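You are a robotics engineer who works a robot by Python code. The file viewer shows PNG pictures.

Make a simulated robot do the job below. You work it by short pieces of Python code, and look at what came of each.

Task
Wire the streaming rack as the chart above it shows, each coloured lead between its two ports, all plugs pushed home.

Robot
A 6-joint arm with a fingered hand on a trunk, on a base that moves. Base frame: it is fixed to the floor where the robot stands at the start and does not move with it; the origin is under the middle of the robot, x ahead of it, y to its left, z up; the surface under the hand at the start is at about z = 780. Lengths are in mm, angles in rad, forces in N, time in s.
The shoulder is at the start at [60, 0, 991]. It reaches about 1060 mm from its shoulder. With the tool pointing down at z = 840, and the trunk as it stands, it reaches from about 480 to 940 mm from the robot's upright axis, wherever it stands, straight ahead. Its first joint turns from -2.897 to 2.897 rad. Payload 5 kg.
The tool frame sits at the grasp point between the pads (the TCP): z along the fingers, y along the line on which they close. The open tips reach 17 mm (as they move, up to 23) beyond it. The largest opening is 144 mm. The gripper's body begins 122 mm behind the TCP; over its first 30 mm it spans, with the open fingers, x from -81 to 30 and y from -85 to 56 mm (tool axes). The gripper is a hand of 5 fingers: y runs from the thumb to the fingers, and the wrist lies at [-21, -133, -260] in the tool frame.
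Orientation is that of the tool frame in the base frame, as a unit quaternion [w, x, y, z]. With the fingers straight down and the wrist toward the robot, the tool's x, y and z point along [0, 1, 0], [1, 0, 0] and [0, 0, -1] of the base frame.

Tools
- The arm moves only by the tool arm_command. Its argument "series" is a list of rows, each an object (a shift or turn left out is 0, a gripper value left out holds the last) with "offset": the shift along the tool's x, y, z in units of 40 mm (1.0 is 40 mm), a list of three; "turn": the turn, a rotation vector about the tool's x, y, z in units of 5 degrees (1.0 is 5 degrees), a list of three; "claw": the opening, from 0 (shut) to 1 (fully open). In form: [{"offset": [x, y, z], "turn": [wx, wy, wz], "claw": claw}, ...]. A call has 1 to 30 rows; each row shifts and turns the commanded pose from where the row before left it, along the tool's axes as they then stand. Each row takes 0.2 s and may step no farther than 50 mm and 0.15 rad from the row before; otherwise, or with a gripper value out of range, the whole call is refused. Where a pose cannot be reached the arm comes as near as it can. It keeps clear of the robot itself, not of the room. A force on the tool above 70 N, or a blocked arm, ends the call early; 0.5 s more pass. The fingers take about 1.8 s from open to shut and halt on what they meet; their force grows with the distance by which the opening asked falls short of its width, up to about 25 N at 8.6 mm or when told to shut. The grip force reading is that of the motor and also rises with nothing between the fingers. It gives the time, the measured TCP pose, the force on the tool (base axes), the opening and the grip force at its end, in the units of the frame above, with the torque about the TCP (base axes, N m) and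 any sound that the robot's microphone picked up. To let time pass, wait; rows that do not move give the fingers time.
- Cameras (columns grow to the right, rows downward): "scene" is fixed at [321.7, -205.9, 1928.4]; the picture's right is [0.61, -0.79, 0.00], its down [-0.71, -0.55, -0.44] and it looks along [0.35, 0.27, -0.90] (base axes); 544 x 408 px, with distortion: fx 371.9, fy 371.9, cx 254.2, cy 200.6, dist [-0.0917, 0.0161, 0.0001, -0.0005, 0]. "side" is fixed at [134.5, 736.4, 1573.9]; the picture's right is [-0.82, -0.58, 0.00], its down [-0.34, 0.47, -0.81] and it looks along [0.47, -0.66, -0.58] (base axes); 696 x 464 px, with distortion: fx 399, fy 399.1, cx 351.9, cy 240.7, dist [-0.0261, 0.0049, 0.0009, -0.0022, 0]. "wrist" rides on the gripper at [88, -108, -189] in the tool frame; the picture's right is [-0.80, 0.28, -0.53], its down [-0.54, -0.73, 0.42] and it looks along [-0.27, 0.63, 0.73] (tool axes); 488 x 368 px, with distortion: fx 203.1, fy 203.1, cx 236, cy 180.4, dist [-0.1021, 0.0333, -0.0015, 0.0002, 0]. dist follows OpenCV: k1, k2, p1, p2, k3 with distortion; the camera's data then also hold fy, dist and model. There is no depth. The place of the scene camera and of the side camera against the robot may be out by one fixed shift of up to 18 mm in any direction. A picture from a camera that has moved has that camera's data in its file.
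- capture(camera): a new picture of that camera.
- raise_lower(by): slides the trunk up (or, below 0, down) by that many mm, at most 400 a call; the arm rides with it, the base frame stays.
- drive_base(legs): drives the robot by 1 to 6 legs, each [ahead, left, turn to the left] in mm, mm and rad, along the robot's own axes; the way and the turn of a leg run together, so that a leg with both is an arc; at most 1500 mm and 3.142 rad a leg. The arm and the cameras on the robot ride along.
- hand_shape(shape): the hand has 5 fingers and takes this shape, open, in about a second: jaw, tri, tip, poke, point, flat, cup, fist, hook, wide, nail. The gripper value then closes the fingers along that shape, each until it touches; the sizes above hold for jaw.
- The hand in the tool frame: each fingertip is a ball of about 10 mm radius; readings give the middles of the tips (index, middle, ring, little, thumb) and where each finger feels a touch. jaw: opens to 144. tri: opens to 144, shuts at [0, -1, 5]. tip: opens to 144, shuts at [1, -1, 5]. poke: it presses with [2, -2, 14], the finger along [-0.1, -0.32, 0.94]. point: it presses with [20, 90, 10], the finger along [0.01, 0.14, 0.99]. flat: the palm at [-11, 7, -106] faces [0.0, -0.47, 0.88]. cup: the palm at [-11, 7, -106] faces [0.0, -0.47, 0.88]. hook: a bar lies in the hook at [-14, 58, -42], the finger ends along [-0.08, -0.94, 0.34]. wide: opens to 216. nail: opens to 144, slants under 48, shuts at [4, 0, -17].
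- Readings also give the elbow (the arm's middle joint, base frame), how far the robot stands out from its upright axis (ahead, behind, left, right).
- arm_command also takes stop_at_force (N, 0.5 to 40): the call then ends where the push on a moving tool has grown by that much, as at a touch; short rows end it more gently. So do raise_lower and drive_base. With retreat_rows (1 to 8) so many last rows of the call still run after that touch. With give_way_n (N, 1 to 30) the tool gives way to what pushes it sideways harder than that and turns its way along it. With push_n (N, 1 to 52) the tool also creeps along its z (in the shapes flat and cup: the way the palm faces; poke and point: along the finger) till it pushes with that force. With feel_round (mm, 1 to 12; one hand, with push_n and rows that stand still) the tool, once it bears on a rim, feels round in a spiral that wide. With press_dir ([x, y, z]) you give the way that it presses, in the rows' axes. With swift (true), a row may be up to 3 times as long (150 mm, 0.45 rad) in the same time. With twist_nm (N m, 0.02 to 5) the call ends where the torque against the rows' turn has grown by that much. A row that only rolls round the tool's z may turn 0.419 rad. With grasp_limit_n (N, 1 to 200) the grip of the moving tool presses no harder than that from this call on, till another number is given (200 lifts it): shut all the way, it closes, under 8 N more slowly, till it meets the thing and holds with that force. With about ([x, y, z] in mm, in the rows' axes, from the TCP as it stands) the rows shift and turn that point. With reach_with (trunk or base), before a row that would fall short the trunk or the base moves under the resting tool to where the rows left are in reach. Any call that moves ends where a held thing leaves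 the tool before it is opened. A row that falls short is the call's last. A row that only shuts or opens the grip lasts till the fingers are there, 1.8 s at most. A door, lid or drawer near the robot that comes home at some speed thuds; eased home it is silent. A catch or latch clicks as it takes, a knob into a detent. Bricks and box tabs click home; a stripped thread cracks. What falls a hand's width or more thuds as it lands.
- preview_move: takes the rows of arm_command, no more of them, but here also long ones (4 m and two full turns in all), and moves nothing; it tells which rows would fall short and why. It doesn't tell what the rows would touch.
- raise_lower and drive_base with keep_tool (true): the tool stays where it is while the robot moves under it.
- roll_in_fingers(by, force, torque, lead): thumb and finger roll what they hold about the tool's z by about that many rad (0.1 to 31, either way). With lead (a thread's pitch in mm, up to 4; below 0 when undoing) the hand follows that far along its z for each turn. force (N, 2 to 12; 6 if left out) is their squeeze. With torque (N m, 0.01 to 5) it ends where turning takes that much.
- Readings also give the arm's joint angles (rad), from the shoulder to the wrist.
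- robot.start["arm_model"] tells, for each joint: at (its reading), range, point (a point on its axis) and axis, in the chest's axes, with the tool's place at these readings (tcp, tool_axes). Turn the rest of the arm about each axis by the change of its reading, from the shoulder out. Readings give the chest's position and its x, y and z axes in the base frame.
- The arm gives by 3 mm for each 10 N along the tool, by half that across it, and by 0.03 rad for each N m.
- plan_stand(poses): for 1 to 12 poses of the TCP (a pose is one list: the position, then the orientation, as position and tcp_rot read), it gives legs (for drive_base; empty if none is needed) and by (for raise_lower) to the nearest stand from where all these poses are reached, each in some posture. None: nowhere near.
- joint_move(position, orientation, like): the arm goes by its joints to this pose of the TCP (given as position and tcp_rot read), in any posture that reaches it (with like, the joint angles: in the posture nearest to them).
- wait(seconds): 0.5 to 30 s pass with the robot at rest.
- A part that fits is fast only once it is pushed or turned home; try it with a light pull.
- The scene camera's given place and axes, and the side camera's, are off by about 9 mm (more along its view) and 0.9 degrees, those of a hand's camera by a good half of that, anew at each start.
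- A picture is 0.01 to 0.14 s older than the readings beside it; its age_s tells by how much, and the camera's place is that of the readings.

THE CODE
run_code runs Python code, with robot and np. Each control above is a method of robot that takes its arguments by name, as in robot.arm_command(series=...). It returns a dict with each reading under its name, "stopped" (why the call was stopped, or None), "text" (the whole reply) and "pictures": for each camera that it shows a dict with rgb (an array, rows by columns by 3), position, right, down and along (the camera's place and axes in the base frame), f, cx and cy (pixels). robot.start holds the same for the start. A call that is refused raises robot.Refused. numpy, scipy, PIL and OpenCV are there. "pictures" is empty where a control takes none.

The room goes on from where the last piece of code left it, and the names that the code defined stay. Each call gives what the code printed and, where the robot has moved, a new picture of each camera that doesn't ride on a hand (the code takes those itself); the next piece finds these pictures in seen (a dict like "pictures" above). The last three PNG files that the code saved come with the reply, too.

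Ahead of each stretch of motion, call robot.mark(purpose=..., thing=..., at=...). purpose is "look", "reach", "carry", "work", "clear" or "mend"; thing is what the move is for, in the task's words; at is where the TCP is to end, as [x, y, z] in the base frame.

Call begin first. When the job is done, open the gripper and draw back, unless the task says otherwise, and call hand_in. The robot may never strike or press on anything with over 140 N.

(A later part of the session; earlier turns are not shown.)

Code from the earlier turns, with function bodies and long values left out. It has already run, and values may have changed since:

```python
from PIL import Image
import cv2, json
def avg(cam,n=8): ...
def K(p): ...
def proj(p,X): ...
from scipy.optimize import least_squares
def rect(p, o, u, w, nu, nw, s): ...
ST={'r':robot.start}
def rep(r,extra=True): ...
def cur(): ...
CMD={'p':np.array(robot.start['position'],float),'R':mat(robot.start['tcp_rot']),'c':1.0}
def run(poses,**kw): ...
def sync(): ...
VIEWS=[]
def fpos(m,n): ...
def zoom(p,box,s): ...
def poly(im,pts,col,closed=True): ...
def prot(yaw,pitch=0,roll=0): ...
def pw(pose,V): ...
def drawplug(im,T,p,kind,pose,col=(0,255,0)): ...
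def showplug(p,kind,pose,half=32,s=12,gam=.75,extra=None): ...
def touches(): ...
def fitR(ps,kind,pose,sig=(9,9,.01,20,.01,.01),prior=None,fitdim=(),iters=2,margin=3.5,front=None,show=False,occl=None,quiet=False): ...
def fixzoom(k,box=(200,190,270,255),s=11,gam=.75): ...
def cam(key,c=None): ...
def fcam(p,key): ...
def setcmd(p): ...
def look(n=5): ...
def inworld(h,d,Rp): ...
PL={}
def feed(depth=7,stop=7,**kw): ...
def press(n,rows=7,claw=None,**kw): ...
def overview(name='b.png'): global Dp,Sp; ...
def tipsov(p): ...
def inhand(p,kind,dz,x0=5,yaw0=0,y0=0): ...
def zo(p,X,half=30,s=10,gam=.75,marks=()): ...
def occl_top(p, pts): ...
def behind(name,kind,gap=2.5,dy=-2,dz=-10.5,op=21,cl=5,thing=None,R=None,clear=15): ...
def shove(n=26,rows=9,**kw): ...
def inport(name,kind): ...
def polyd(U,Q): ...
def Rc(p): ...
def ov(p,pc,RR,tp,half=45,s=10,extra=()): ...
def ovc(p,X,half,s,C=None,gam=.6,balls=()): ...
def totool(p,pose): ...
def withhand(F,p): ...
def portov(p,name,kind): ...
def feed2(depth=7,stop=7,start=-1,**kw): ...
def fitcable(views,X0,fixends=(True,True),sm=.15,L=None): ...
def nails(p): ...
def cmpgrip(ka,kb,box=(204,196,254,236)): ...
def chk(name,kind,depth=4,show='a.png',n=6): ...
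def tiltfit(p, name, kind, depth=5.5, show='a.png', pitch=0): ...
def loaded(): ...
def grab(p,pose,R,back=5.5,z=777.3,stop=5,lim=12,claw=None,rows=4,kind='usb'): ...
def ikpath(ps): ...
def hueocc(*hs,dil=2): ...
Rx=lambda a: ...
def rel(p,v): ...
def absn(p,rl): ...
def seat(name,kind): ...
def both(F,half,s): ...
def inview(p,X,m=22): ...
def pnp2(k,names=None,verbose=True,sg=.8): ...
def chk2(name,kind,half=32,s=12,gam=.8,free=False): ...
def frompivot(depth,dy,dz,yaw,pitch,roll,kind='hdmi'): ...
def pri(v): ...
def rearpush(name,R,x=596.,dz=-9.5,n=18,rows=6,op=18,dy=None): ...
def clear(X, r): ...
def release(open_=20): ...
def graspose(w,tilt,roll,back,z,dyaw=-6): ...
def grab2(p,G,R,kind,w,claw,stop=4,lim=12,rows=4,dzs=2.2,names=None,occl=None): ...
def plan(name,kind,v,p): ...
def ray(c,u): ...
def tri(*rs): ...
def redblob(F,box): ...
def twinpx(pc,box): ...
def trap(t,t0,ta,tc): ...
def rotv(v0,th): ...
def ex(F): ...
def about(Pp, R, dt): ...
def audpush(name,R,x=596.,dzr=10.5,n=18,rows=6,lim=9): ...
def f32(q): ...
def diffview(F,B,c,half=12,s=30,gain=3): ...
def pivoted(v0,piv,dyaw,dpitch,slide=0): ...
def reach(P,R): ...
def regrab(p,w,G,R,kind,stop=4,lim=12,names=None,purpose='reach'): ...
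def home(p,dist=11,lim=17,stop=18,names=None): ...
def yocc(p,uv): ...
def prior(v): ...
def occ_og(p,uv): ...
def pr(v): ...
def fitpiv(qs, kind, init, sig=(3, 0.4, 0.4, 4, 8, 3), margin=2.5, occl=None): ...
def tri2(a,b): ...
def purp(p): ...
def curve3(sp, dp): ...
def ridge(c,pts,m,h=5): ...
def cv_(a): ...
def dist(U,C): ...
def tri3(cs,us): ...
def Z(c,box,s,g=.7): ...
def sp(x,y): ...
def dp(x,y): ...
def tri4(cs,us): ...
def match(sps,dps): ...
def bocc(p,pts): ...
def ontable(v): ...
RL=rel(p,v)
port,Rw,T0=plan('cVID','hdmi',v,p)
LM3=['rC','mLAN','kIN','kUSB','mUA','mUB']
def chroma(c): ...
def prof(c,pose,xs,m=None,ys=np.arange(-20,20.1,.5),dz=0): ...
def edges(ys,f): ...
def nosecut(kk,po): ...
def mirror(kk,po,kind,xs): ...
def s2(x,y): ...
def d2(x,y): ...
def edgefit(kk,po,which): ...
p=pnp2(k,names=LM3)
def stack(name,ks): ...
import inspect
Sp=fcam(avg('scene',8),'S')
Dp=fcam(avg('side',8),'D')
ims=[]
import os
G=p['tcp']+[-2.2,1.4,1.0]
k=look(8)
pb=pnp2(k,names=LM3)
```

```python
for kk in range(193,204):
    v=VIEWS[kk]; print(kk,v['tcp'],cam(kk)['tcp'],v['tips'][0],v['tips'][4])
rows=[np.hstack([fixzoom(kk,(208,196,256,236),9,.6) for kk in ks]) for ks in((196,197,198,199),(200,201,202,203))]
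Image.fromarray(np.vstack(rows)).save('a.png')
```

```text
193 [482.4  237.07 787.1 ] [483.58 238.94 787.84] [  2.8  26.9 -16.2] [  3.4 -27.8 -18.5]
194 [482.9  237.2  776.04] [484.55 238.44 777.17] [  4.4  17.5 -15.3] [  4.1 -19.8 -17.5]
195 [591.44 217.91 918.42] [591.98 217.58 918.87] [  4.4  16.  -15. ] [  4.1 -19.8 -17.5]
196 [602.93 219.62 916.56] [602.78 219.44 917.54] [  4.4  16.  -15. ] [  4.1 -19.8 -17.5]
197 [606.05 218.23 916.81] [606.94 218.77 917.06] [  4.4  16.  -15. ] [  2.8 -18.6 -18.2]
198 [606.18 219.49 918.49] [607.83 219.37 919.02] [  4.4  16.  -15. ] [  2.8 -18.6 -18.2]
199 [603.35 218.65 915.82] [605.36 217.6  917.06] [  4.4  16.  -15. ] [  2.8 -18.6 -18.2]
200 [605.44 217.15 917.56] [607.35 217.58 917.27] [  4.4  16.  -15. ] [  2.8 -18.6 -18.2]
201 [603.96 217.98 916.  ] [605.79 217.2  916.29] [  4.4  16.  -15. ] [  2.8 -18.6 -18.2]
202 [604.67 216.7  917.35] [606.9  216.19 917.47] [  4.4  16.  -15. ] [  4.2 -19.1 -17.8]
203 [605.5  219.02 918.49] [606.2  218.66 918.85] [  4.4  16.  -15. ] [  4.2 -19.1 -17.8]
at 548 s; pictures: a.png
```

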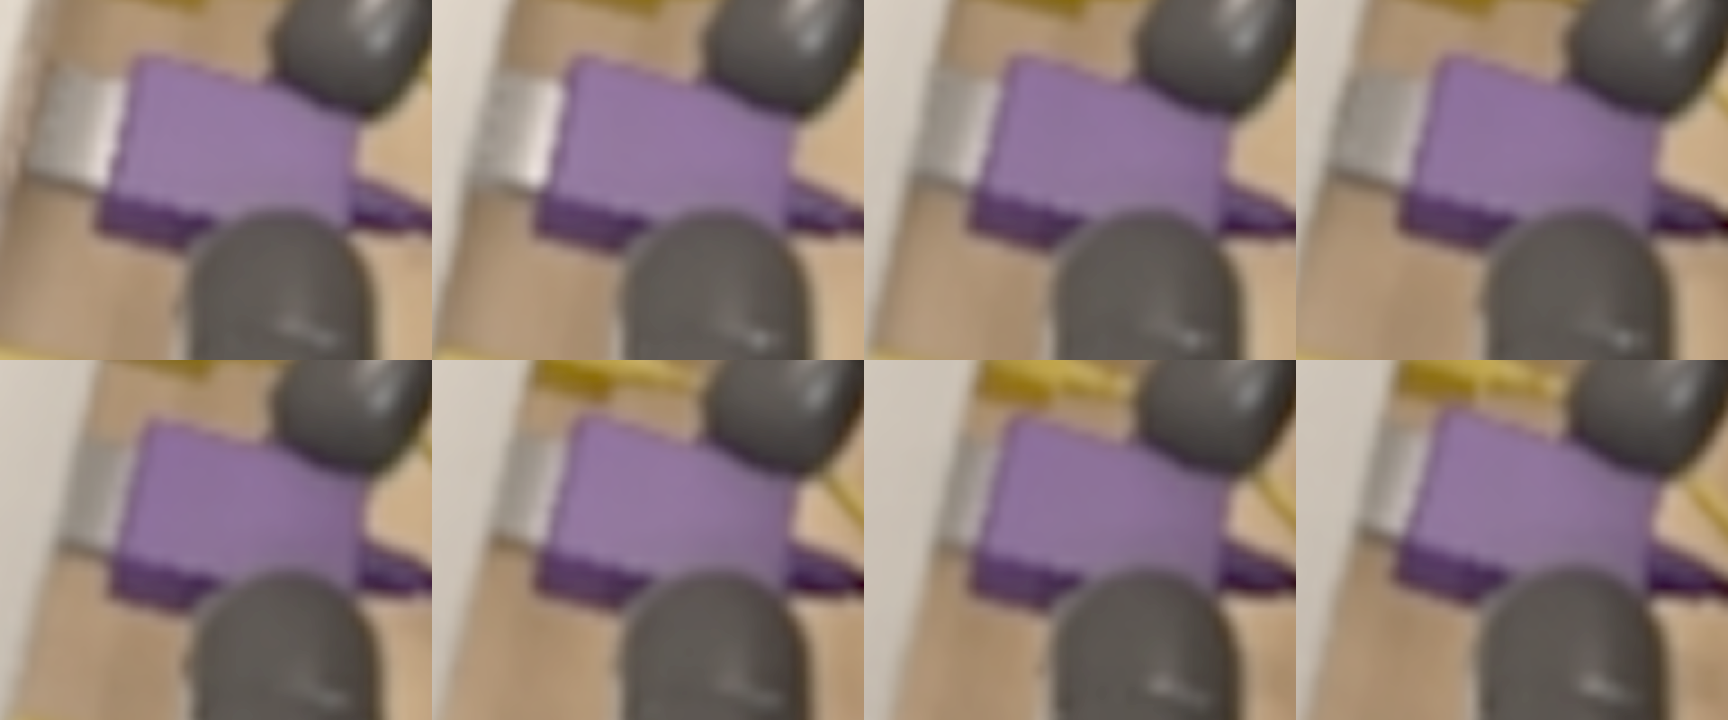

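```python
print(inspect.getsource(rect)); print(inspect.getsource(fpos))
try: print(PORTS)
except Exception as e: print(e)
cands=[]
for kk in range(len(VIEWS)):
    try: q=cam(kk)
    except Exception as e: continue
    C=np.array(q['position'],float); d=port-C; n=np.linalg.norm(d)
    if d[0]>40 and inview(q,port,10):
        cands.append((kk,round(n),round(d[0]/n,2),round(203/n*d[0]/n,2)))
cands.sort(key=lambda x:-x[3]); print(cands[:30])
ims=[]
for kk,*_ in cands[:8]:
    im=rect(cam(kk),[635.6,port[1]+130,980],[0,-1,0],[0,0,-1],200,80,4.5); im=(255*(im/255.)**.7).astype(np.uint8).copy(); cv2.putText(im,str(kk),(5,20),0,.7,(255,0,0),2); ims.append(im)
Image.fromarray(np.vstack([np.hstack(ims[i:i+2]) for i in range(0,8,2)])).save('a.png')
```

```text
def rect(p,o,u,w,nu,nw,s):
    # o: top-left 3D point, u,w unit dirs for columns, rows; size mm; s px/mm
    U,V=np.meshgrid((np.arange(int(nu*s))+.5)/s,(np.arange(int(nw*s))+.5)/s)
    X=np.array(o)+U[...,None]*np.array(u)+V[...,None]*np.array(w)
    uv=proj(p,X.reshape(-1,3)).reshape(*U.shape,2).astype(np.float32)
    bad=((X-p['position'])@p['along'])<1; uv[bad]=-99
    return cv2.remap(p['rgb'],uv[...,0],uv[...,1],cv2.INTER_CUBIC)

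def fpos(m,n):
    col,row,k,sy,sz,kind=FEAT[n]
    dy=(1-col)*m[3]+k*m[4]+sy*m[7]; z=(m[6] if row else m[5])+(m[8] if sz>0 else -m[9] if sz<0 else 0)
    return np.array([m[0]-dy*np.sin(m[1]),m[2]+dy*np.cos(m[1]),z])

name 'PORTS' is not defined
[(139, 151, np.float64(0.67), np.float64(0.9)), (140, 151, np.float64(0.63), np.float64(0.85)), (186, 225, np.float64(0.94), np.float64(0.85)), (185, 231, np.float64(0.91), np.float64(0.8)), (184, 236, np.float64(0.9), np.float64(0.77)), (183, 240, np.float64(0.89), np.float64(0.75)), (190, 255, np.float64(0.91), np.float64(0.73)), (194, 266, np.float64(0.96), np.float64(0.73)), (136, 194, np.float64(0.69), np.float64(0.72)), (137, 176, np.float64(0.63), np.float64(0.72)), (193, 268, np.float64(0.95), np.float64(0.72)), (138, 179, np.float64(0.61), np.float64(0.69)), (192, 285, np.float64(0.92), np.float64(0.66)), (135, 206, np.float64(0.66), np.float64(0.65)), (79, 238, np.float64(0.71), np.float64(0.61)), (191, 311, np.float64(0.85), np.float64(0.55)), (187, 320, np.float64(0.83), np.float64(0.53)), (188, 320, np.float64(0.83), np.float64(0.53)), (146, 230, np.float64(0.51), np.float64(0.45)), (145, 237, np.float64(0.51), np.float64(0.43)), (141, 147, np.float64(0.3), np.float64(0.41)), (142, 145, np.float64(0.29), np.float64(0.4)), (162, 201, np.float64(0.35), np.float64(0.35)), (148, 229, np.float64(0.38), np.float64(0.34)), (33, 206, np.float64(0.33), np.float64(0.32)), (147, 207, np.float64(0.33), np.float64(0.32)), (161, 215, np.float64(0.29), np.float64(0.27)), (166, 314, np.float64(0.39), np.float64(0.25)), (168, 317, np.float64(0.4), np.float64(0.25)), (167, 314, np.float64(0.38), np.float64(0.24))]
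at 548 s; pictures: a.png
```

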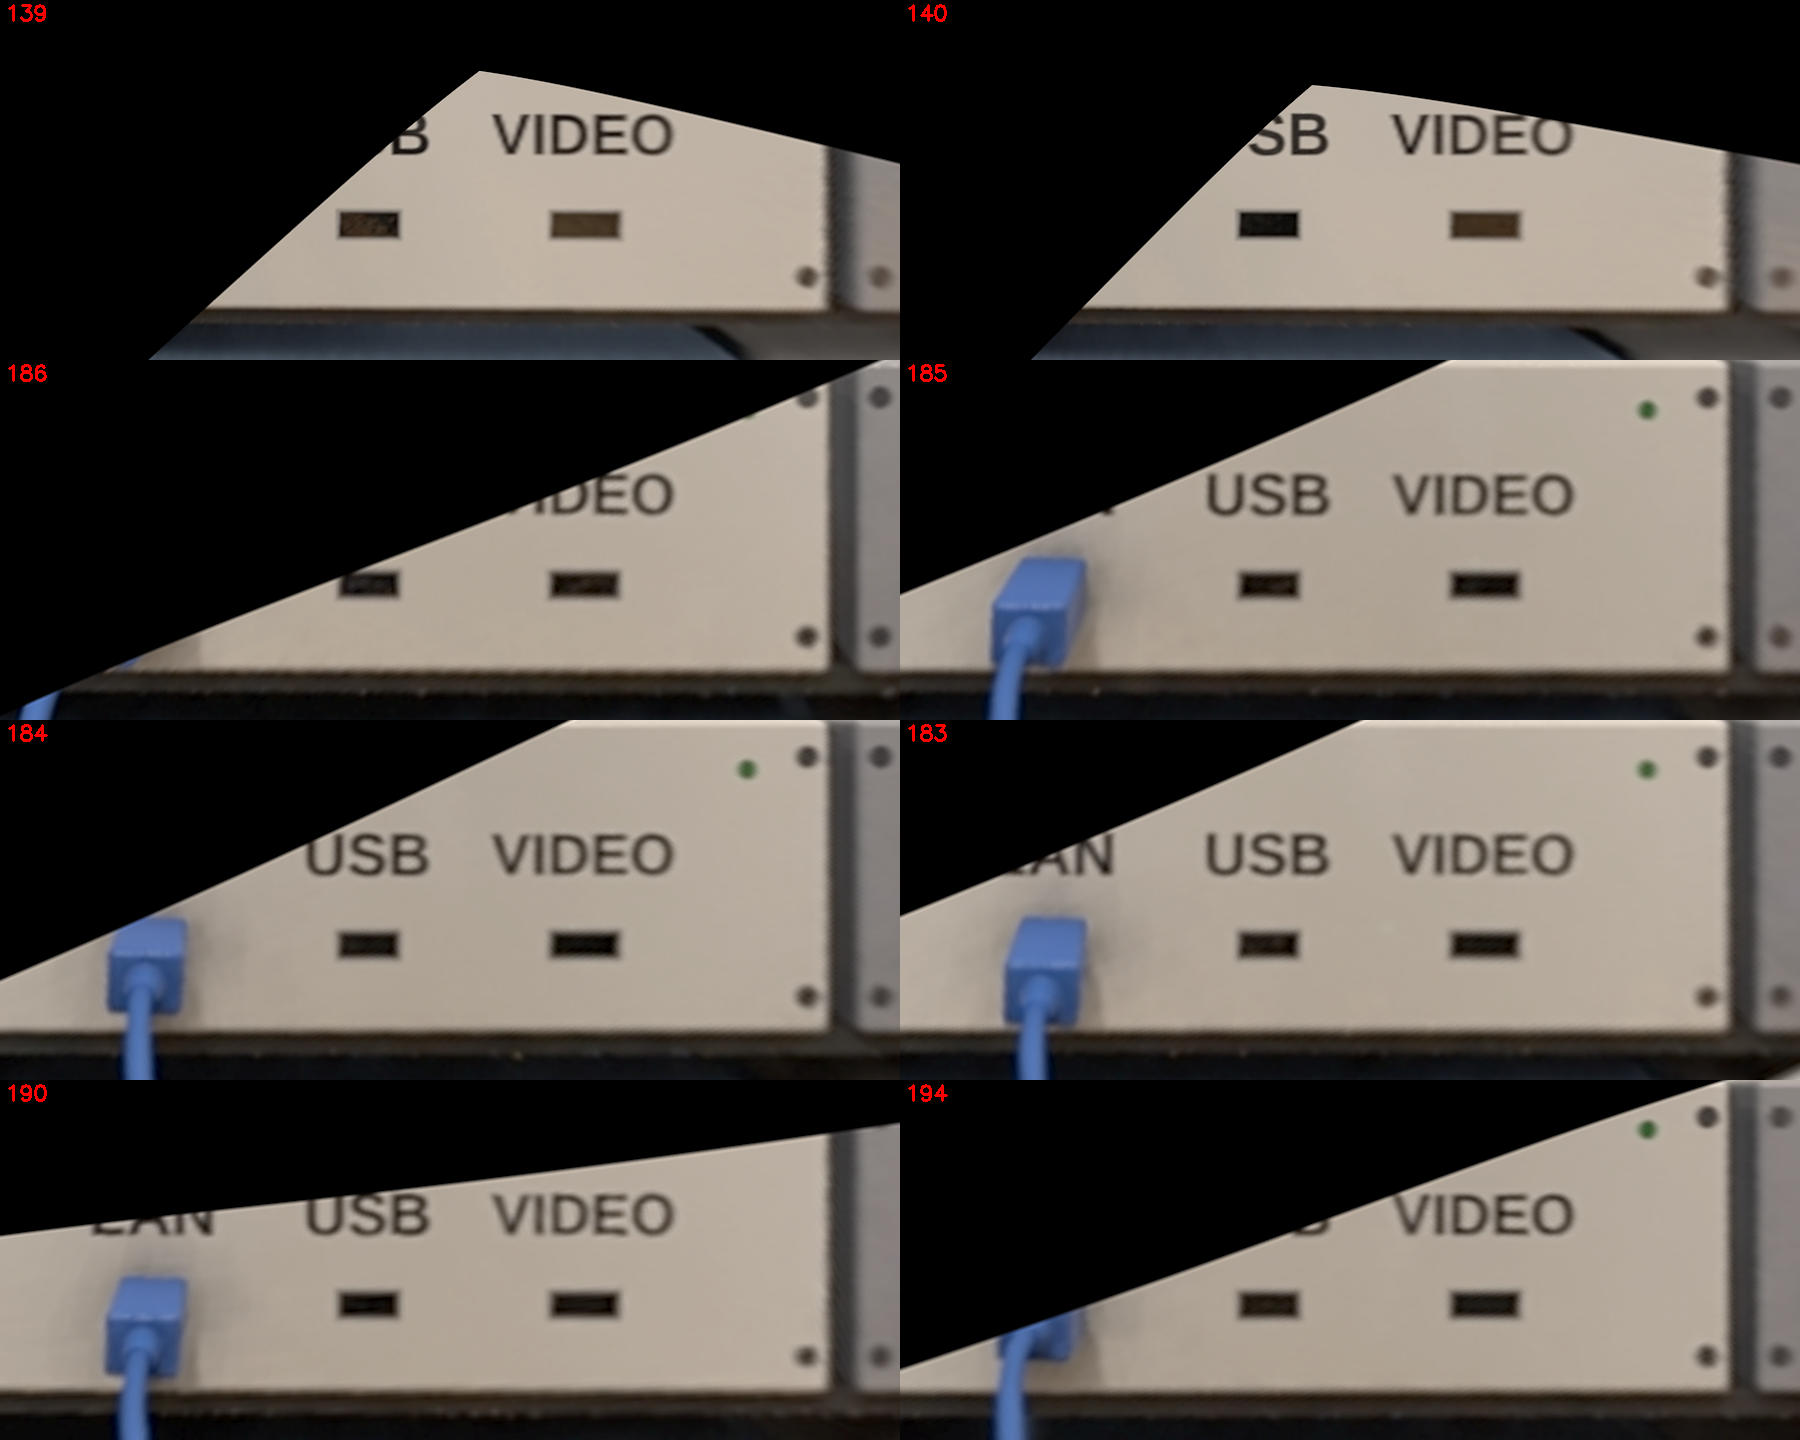

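```python
setcmd(pb)
pd=(cur()[1].T@np.array([1.,0,0])).tolist()
robot.mark(purpose='work',thing=PL['thing'],at=[float(x) for x in pb['tcp']+[5,0,0]])
r=rep(robot.arm_command(series=[{'offset':[0,0,0],'turn':[0,0,0]}]*3,push_n=6,feel_round=5,press_dir=pd,grasp_limit_n=17))
print(r['text']); sync(); touches()
k=look(8); pc=pnp2(k,names=LM3); cmpgrip(203,k,box=(196,190,256,236)); print(k,pc['tcp'],absn(pc,RL))
```

```text
t 565.2 p [609.5, 220.2, 925.0] F [-2.8, 1.8, -1.2] T [-0.01, -0.05, 0.05] open 14.1 grip 16.9 stop None
  > mean force: [-2.91, 0.21, -0.2]
  > touch: [[1.5, 8.5, -13.8], -, -, -, [2.9, -11.6, -16.0]]
  > joints allow a turn about the tool's z of: [1.396, -2.094]
  > the tool went since the first touch: [4.1, 2.4, 6.1]
time: 565.2
position: [609.5, 220.2, 925.0]
tcp_rot: [0.039, 0.981, -0.073, 0.175]
contact_force: [-2.8, 1.8, -1.2]
mean force: [-2.91, 0.21, -0.2]
torque: [-0.01, -0.05, 0.05]
opening: 14.1
grasp_force: 16.9
shape: nail
fingertips: [[4.3, 15.3, -16.2], [-11.2, -3.0, -83.6], [-35.2, -6.2, -92.9], [-51.5, -8.1, -100.1], [4.4, -20.3, -17.7]]
touch: [[1.5, 8.5, -13.8], -, -, -, [2.9, -11.6, -16.0]]
joint angles: [-0.688, 0.508, 0.0, 1.468, -1.29, 1.892, 2.075]
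elbow: [219.6, 132.1, 1281.4]
joints allow a turn about the tool's z of: [1.396, -2.094]
the tool went since the first touch: [4.1, 2.4, 6.1]
trunk travel left (down, up): [-400.0, 190.0]
robot x, y, heading: [1.4, 0.7, -0.003]
stands out: [658.0, 319.0, 441.0, 319.0]
chest position: [0.3, 1.8, 990.5]
chest axes: [[1.0, 0.0001, -0.0008], [-0.0001, 1.0, -0.0015], [0.0008, 0.0015, 1.0]]
touch world [[604.9, 213.0, 938.9], None, None, None, [608.6, 232.9, 940.4]]
pnp2 204 ['rC', 'kIN', 'kUSB', 'mUA'] 0 d [ 1.74 -1.26 -0.13] sd [0.74 0.68 0.65] res [ 1.6 -0.9 -4.1  0.4 -2.7 -0.6  1.4  0.4] true tcp [610.44 219.39 924.18] cmd [609.5 220.2 925. ]
204 [610.44 219.39 924.18] [617.09 221.07 936.02  -0.16  -2.28  -3.68]
at 565 s; pictures: scene, side, c.png
```

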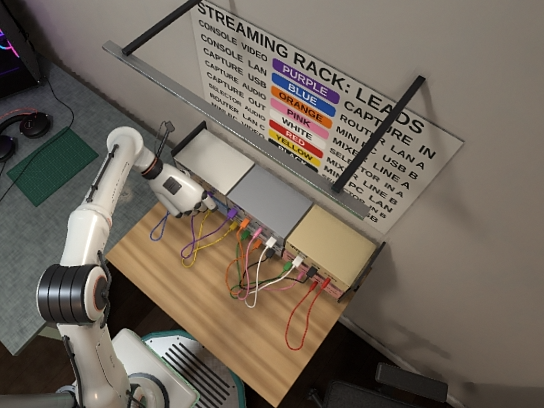

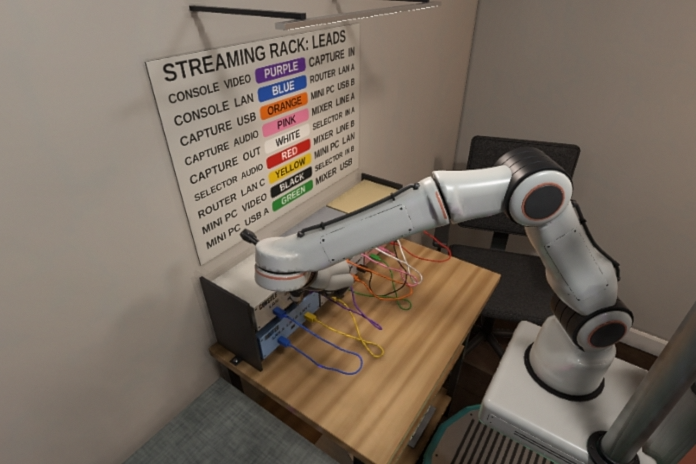

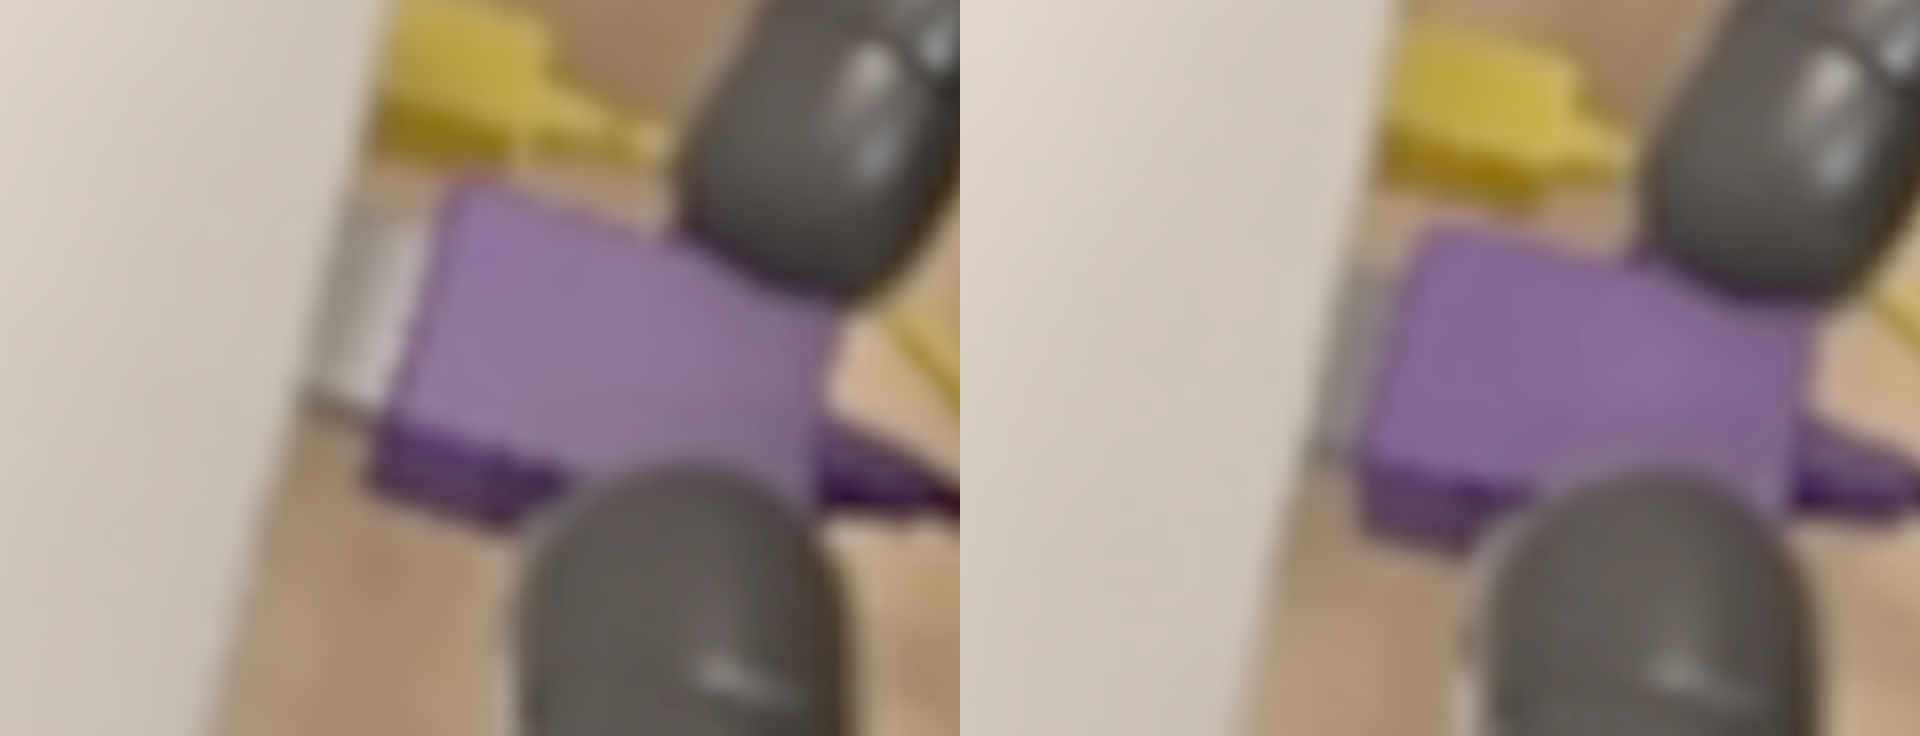

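```python
w0=absn(pc,RL); 
for pit in(-2,-10,-18):
    w=w0.copy(); w[4]=pit; w[2]=935
    v=fitR([pc],'hdmi',w,sig=(5,5,1.5,10,10,3),occl=bocc); print('   nose',pw(v,np.array([[13.6+8.6,0,0]])) ,'front',pw(v,np.array([[13.6,0,0]])))
Sp=fcam(avg('scene',8),'S'); Dp=fcam(avg('side',8),'D')
ims=[]
for c,h in((Sp,20),(Dp,20),(pc,30)):
    u=proj(c,port+[-14,0,2])[0]; box=(int(u[0]-h),int(u[1]-h),int(u[0]-h)+2*h,int(u[1]-h)+2*h)
    im,T_=zoom(c,box,int(600/(2*h))); im=(255*(im/255.)**.7).astype(np.uint8)
    poly(im,T_(proj(c,[port+[0,a*15.5/2,b_*5.9/2] for a,b_ in((1,1),(1,-1),(-1,-1),(-1,1))])),(0,255,0)); raw=im.copy(); drawplug(im,T_,c,'hdmi',v)
    ims.append(np.vstack([raw,im]))
Image.fromarray(np.hstack(ims)).save('a.png')
```

```text
hdmi pose [617.13 226.43 942.47  -1.45  -2.92   4.81] sd [0.03 0.11 0.16 0.12 0.12 0.55] rms 1.94 {}
   nose [[639.29 225.87 941.34]] front [[630.71 226.09 941.78]]
hdmi pose [616.51 228.06 944.99  -4.72  -9.66   6.51] sd [0.05 0.16 0.25 0.29 0.49 0.51] rms 1.90 {}
   nose [[638.33 226.26 941.27]] front [[629.88 226.95 942.71]]
hdmi pose [617.02 230.15 947.55  -2.76  -9.3   -6.9 ] sd [0.07 0.17 0.28 0.46 0.79 0.61] rms 1.89 {}
   nose [[638.9  229.1  943.97]] front [[630.42 229.5  945.35]]
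at 565 s; pictures: a.png
```

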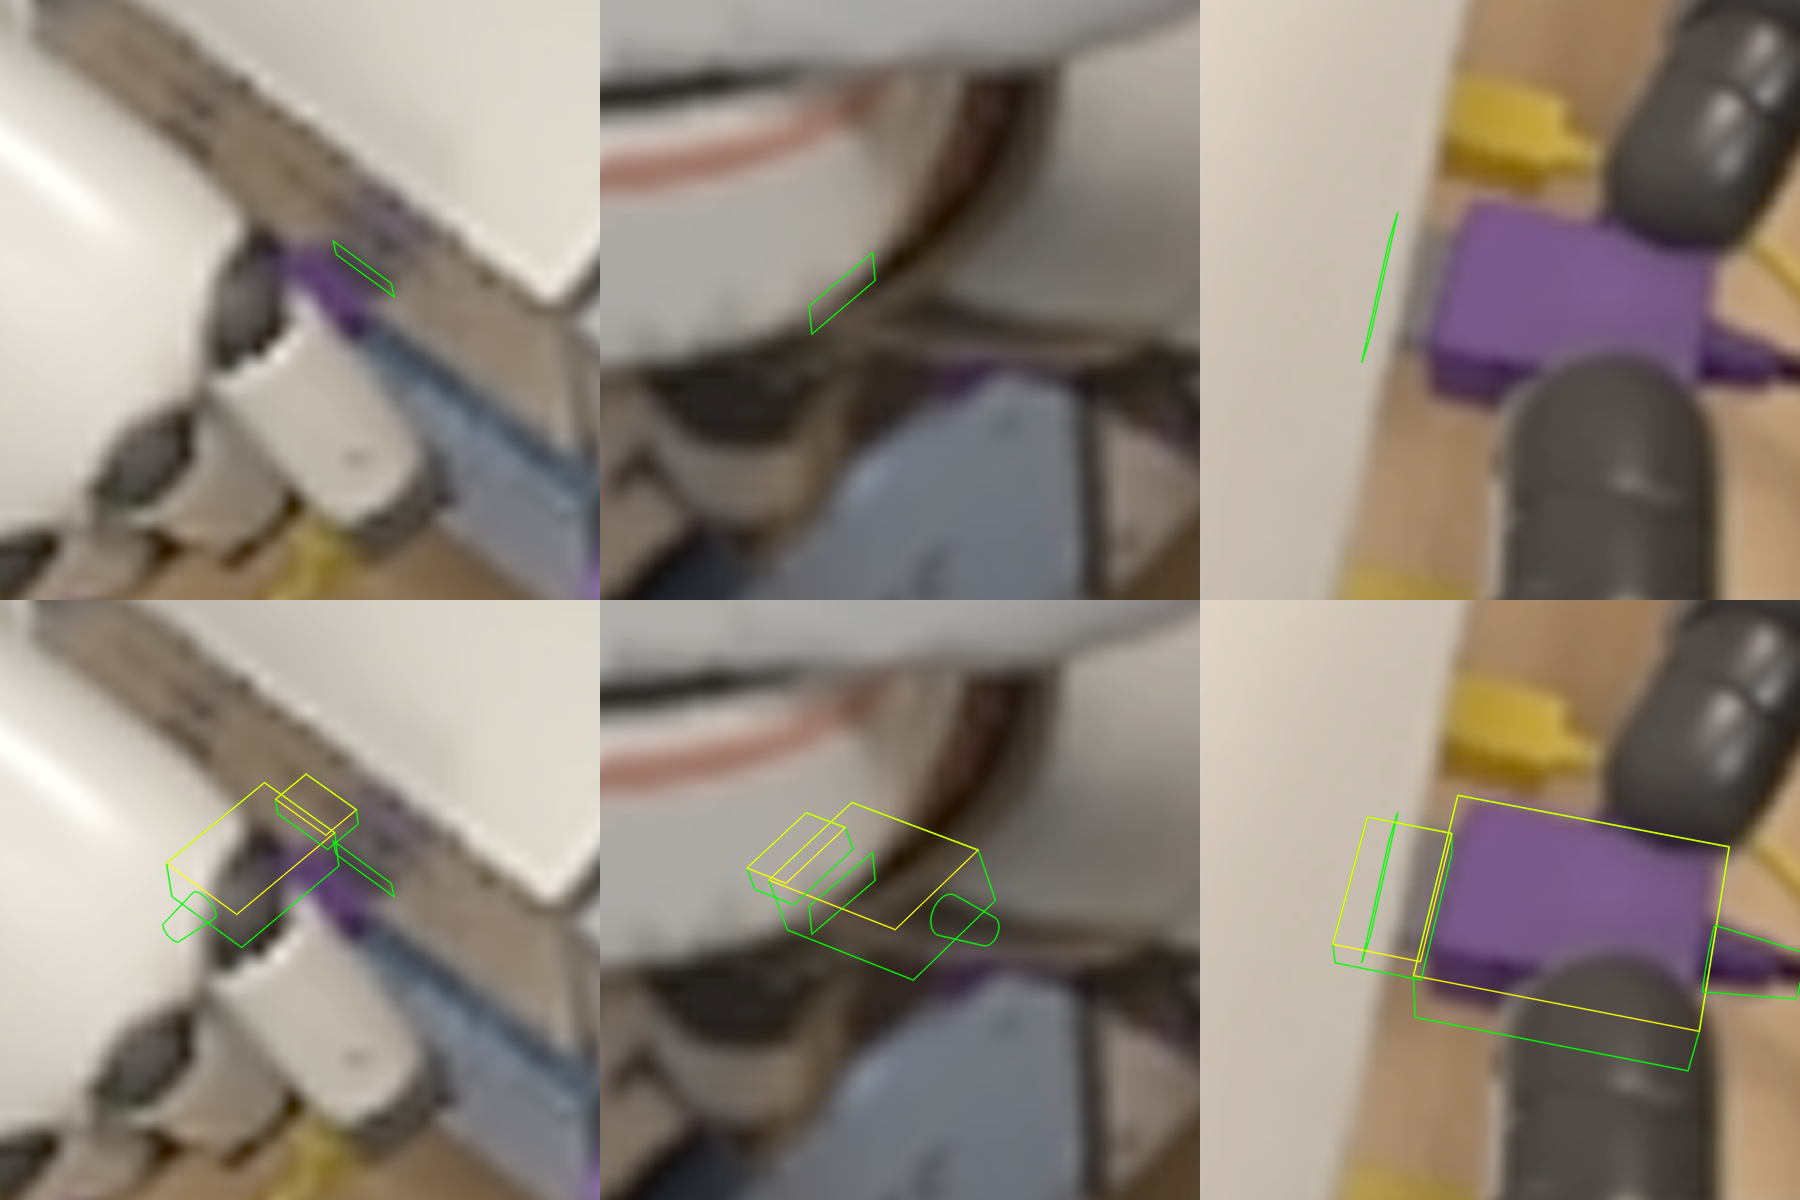

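```python
def rocc(q,pts):
    a,b=proj(q,[[635.3,port[1]-25,979],[635.3,port[1]+75,979]]); 
    E=proj(q,[[635.3,port[1]+y,979] for y in np.arange(-30,90,2.)]); xe=np.interp(pts[:,1],E[:,1],E[:,0]); return pts[:,0]<xe+1.5
def pinch(q): return q['tcp']+q['R']@((q['tips'][0]+q['tips'][4])/2)
def fitP(q,w,sig=(5,9,9,10,20,6),sy=.3):
    P=pinch(q)
    def pr(v):
        l=prot(*v[3:6]).T@(P-v[:3]); return [(l[1]-PY)/sy*10]
    v=fitR([q],'hdmi',w,sig=sig,prior=pr,occl=rocc); l=prot(*v[3:6]).T@(P-v[:3])
    print('   nose',pw(v,np.array([[13.6+9.3,0,0]]))[0]-port,'front',pw(v,np.array([[13.6,0,0]]))[0]-port,'pinch in plug',l); return v
q194=cam(194); w=absn(q194,RL); PY=(prot(*w[3:6]).T@(pinch(q194)-w[:3])); print('pinch in plug at table',PY); PY=PY[1]
for kk in(197,198,200,202,203):
    q=cam(kk); print(kk); fitP(q,absn(q,RL))
for pit in(-5,-15,-25):
    w=absn(pc,RL); w[4]=pit; w[2]=935; v=fitP(pc,w)
Image.fromarray(showplug(pc,'hdmi',v,half=30,s=14,extra=portov(pc,'cVID','hdmi'))).save('a.png')
```

```text
pinch in plug at table [-8.22  0.27  4.64]
197
hdmi pose [612.87 220.17 930.05  -0.47   4.76   3.25] sd [0.05 0.05 0.1  0.24 0.48 0.41] rms 0.77 {}
   nose [0.12 0.3  1.98] front [-9.14  0.38  1.21] pinch in plug [-8.11  0.27  4.48]
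198
hdmi pose [613.57 220.42 931.43  -3.23   2.33   3.61] sd [0.06 0.06 0.11 0.28 0.54 0.42] rms 0.73 {}
   nose [ 0.85 -0.54  2.39] front [-8.42 -0.02  2.02] pinch in plug [-7.88  0.28  4.71]
200
hdmi pose [613.49 218.58 928.69  -2.81  -3.5    3.61] sd [0.01 0.12 0.22 0.16 0.14 0.45] rms 0.74 {}
   nose [ 0.75 -2.22 -2.67] front [-8.52 -1.76 -2.1 ] pinch in plug [-8.24  0.47  4.94]
202
hdmi pose [613.73 218.39 930.12  -0.76   0.59  -0.86] sd [0.05 0.06 0.1  0.3  0.52 0.45] rms 1.12 {}
   nose [ 1.06 -1.59  0.39] front [-8.23 -1.47  0.29] pinch in plug [-7.33  0.27  4.25]
203
hdmi pose [613.72 220.6  931.94  -1.97   4.18  -1.9 ] sd [0.05 0.06 0.09 0.25 0.47 0.45] rms 1.06 {}
   nose [0.98 0.14 3.64] front [-8.29  0.46  2.96] pinch in plug [-7.78  0.27  4.32]
hdmi pose [615.74 222.17 936.42  -1.66  -1.95  -5.52] sd [0.05 0.12 0.2  0.35 0.58 0.76] rms 1.19 {}
   nose [3.05 1.83 5.67] front [-6.24  2.1   5.99] pinch in plug [-6.75  0.21  4.83]
hdmi pose [617.52 226.24 943.06   3.73   6.52 -23.32] sd [0.08 0.17 0.27 0.3  0.49 0.74] rms 2.18 {}
   nose [ 4.66  8.04 15.69] front [-4.56  7.44 14.64] pinch in plug [-8.66 -2.18 -1.65]
hdmi pose [616.07 223.62 938.79  -2.2   -3.26 -13.11] sd [0.02 0.11 0.17 0.14 0.16 0.74] rms 1.69 {}
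   nose [3.35 3.07 7.52] front [-5.93  3.43  8.05] pinch in plug [-7.   -1.35  2.  ]
at 565 s; pictures: a.png
```

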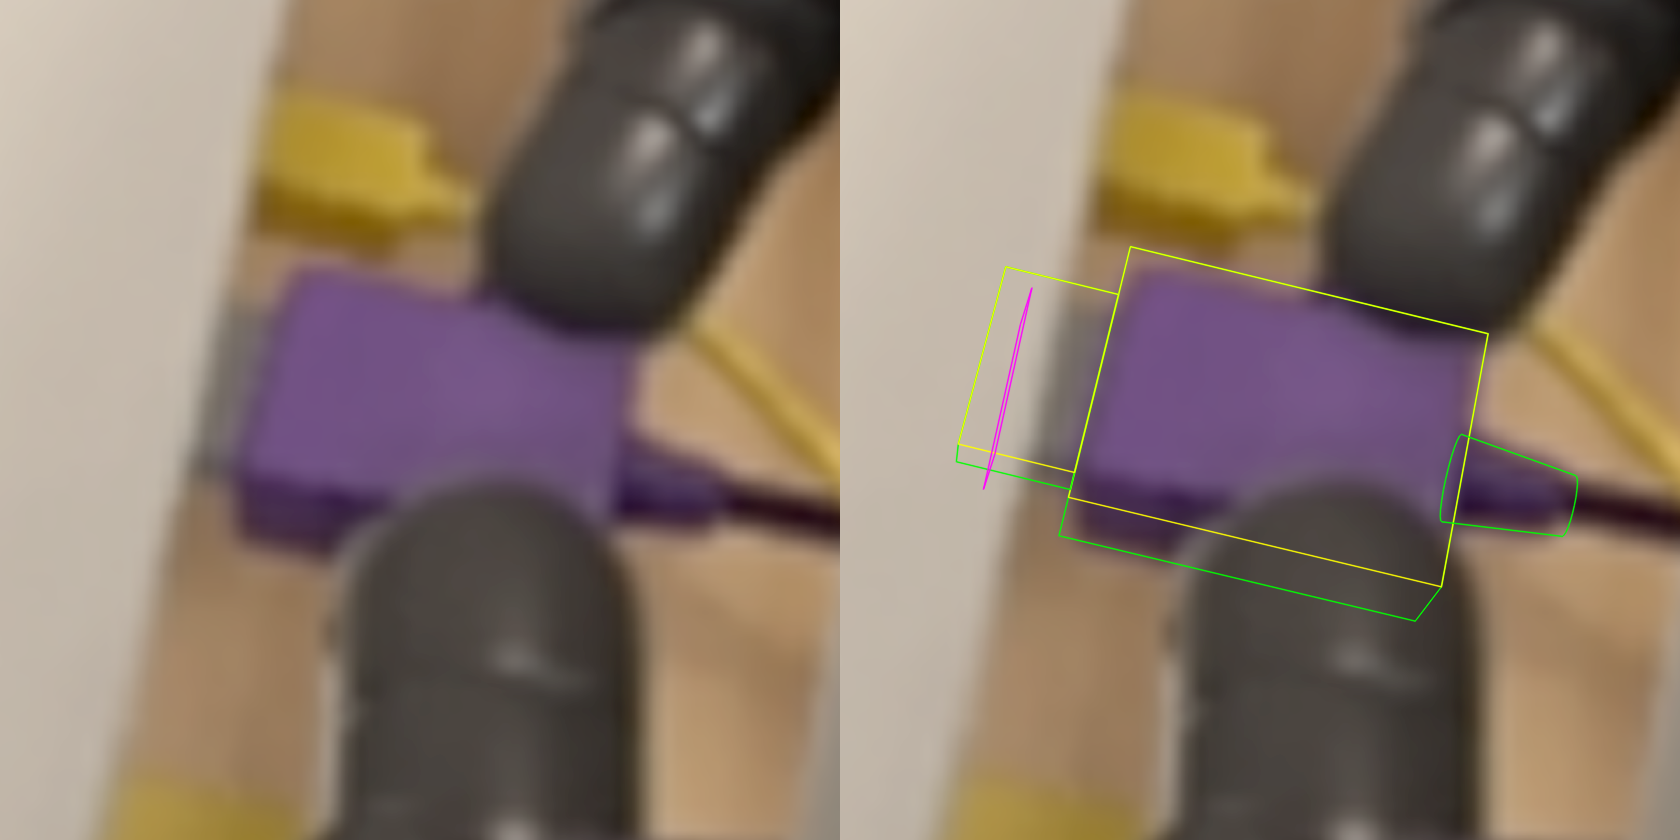

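```python
box=(212,198,254,234); s=30
im=fixzoom(204,box,s,.6).copy()
for x in range(box[0],box[2],2):
    c=int((x-box[0]+.5)*s); cv2.line(im,(c,0),(c,12),(0,255,255),1); cv2.putText(im,str(x),(c-16,28),0,.5,(0,255,255),1)
for y in range(box[1],box[3],2):
    c=int((y-box[1]+.5)*s); cv2.line(im,(0,c),(12,c),(0,255,255),1); cv2.putText(im,str(y),(14,c+5),0,.5,(0,255,255),1)
Image.fromarray(im).save('a.png')
```

```text
at 565 s; pictures: a.png
```

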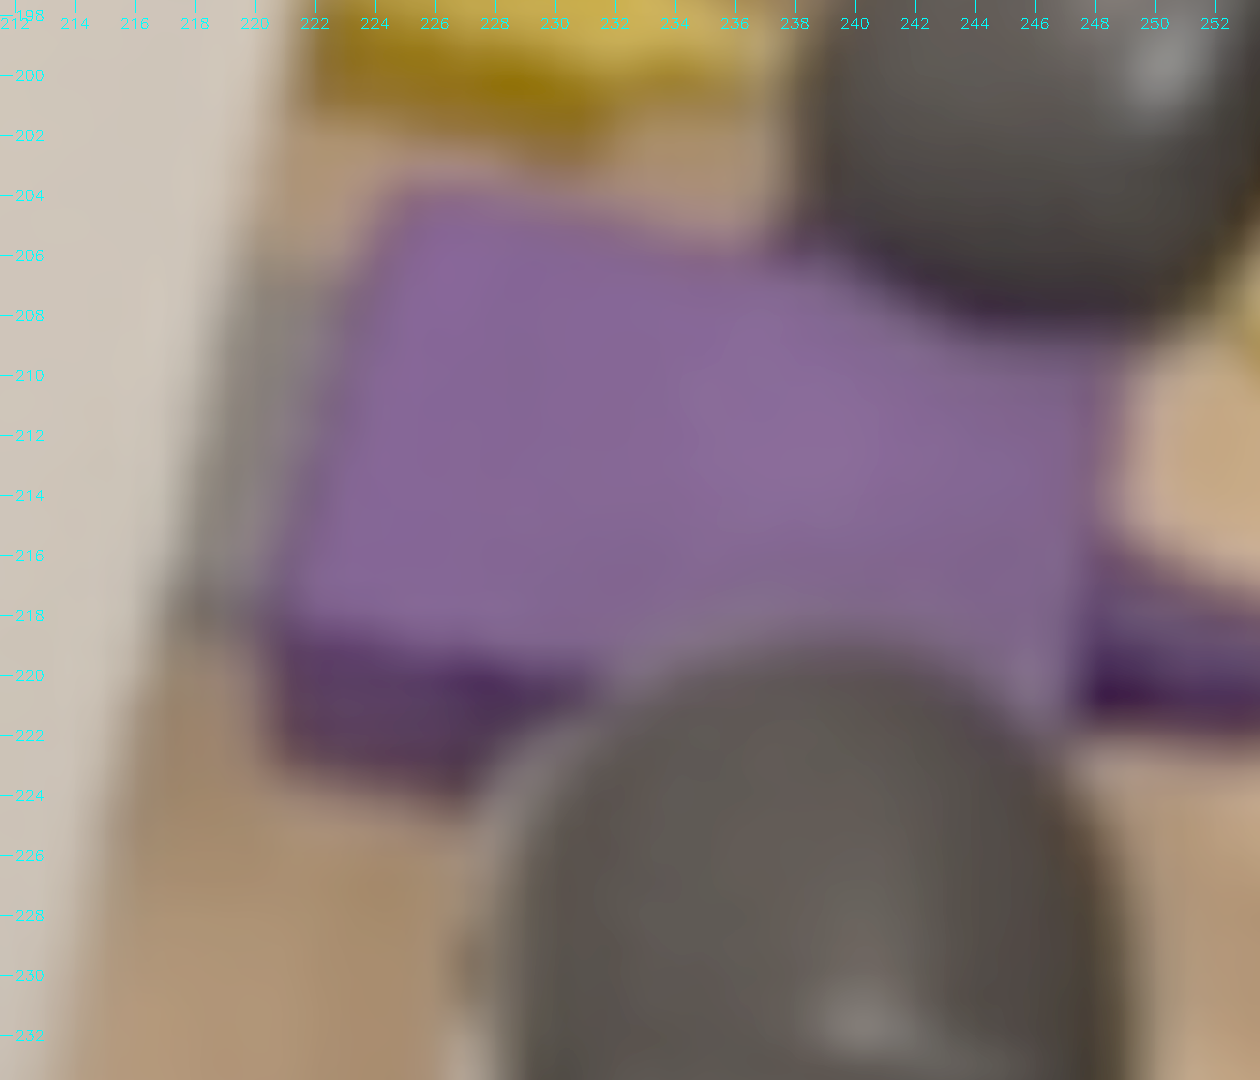

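```python
def ptfit(q,pts,lns,w):
    P=pinch(q)
    def f(v):
        r=[]
        for X,u in pts: r+=list((proj(q,pw(v,np.array([X],float)))[0]-u)/.3)
        for A,B,u in lns:
            a,b=proj(q,pw(v,np.array([A,B],float))); d=(b-a)/np.linalg.norm(b-a); e=np.array(u)-a; r.append((d[0]*e[1]-d[1]*e[0])/.25)
        l=prot(*v[3:6]).T@(P-v[:3]); r+=[(l[1]-PY)/.4,(l[2]-4.6)/1.5]
        return np.array(r)
    so=least_squares(f,w); sd=np.sqrt(np.diag(np.linalg.inv(so.jac.T@so.jac))); v=so.x
    print(v,'sd',sd,'res',so.fun.round(1)); print('   nose',pw(v,np.array([[13.6+9.3,0,0]]))[0]-port,'front',pw(v,np.array([[13.6,0,0]]))[0]-port,'pinch in plug',prot(*v[3:6]).T@(P-v[:3])); return v
a_,b_,c_=13.6,9.75,5.25
v=ptfit(pc,[((a_,-b_,c_),(224.5,203.4)),((a_,b_,c_),(220.2,218.3)),((a_,b_,-c_),(220.5,223.1))],
 [((a_,-b_,c_),(-a_,-b_,c_),(236,205.8)),((a_,b_,c_),(-a_,b_,c_),(230,219.8)),((-a_,-b_,c_),(-a_,b_,c_),(248.9,210.5)),((-a_,-b_,c_),(-a_,b_,c_),(247.2,221)),((a_,b_,-c_),(-a_,b_,-c_),(226.5,224.5))],absn(pc,RL))
v2=fitP(pc,v)
ims=[]
for c,h in((Sp,20),(Dp,20),(pc,30)):
    u=proj(c,port+[-14,0,2])[0]; box=(int(u[0]-h),int(u[1]-h),int(u[0]-h)+2*h,int(u[1]-h)+2*h)
    im,T_=zoom(c,box,int(600/(2*h))); im=(255*(im/255.)**.7).astype(np.uint8)
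    poly(im,T_(proj(c,[port+[0,a*15.5/2,b*5.9/2] for a,b in((1,1),(1,-1),(-1,-1),(-1,1))])),(255,0,255)); raw=im.copy(); drawplug(im,T_,c,'hdmi',v); drawplug(raw,T_,c,'hdmi',v2)
    ims.append(np.vstack([im,raw]))
Image.fromarray(np.hstack(ims)).save('a.png')
```

```text
[615.03 222.02 936.04  -4.36 -11.65   2.99] sd [0.18 0.34 0.6  0.9  1.64 1.35] res [ 0.4 -0.8 -0.4 -1.  -1.1  1.9  1.9 -0.6  1.1 -0.2 -1.7  1.3 -0.4]
   nose [1.83 0.64 1.45] front [-7.25  1.34  3.33] pinch in plug [-6.88  0.77  4.06]
hdmi pose [615.82 222.63 937.22  -2.33  -3.22   1.16] sd [0.02 0.09 0.15 0.15 0.18 0.58] rms 1.20 {}
   nose [3.1  2.03 5.96] front [-6.17  2.41  6.49] pinch in plug [-6.88  0.2   3.83]
at 565 s; pictures: a.png
```

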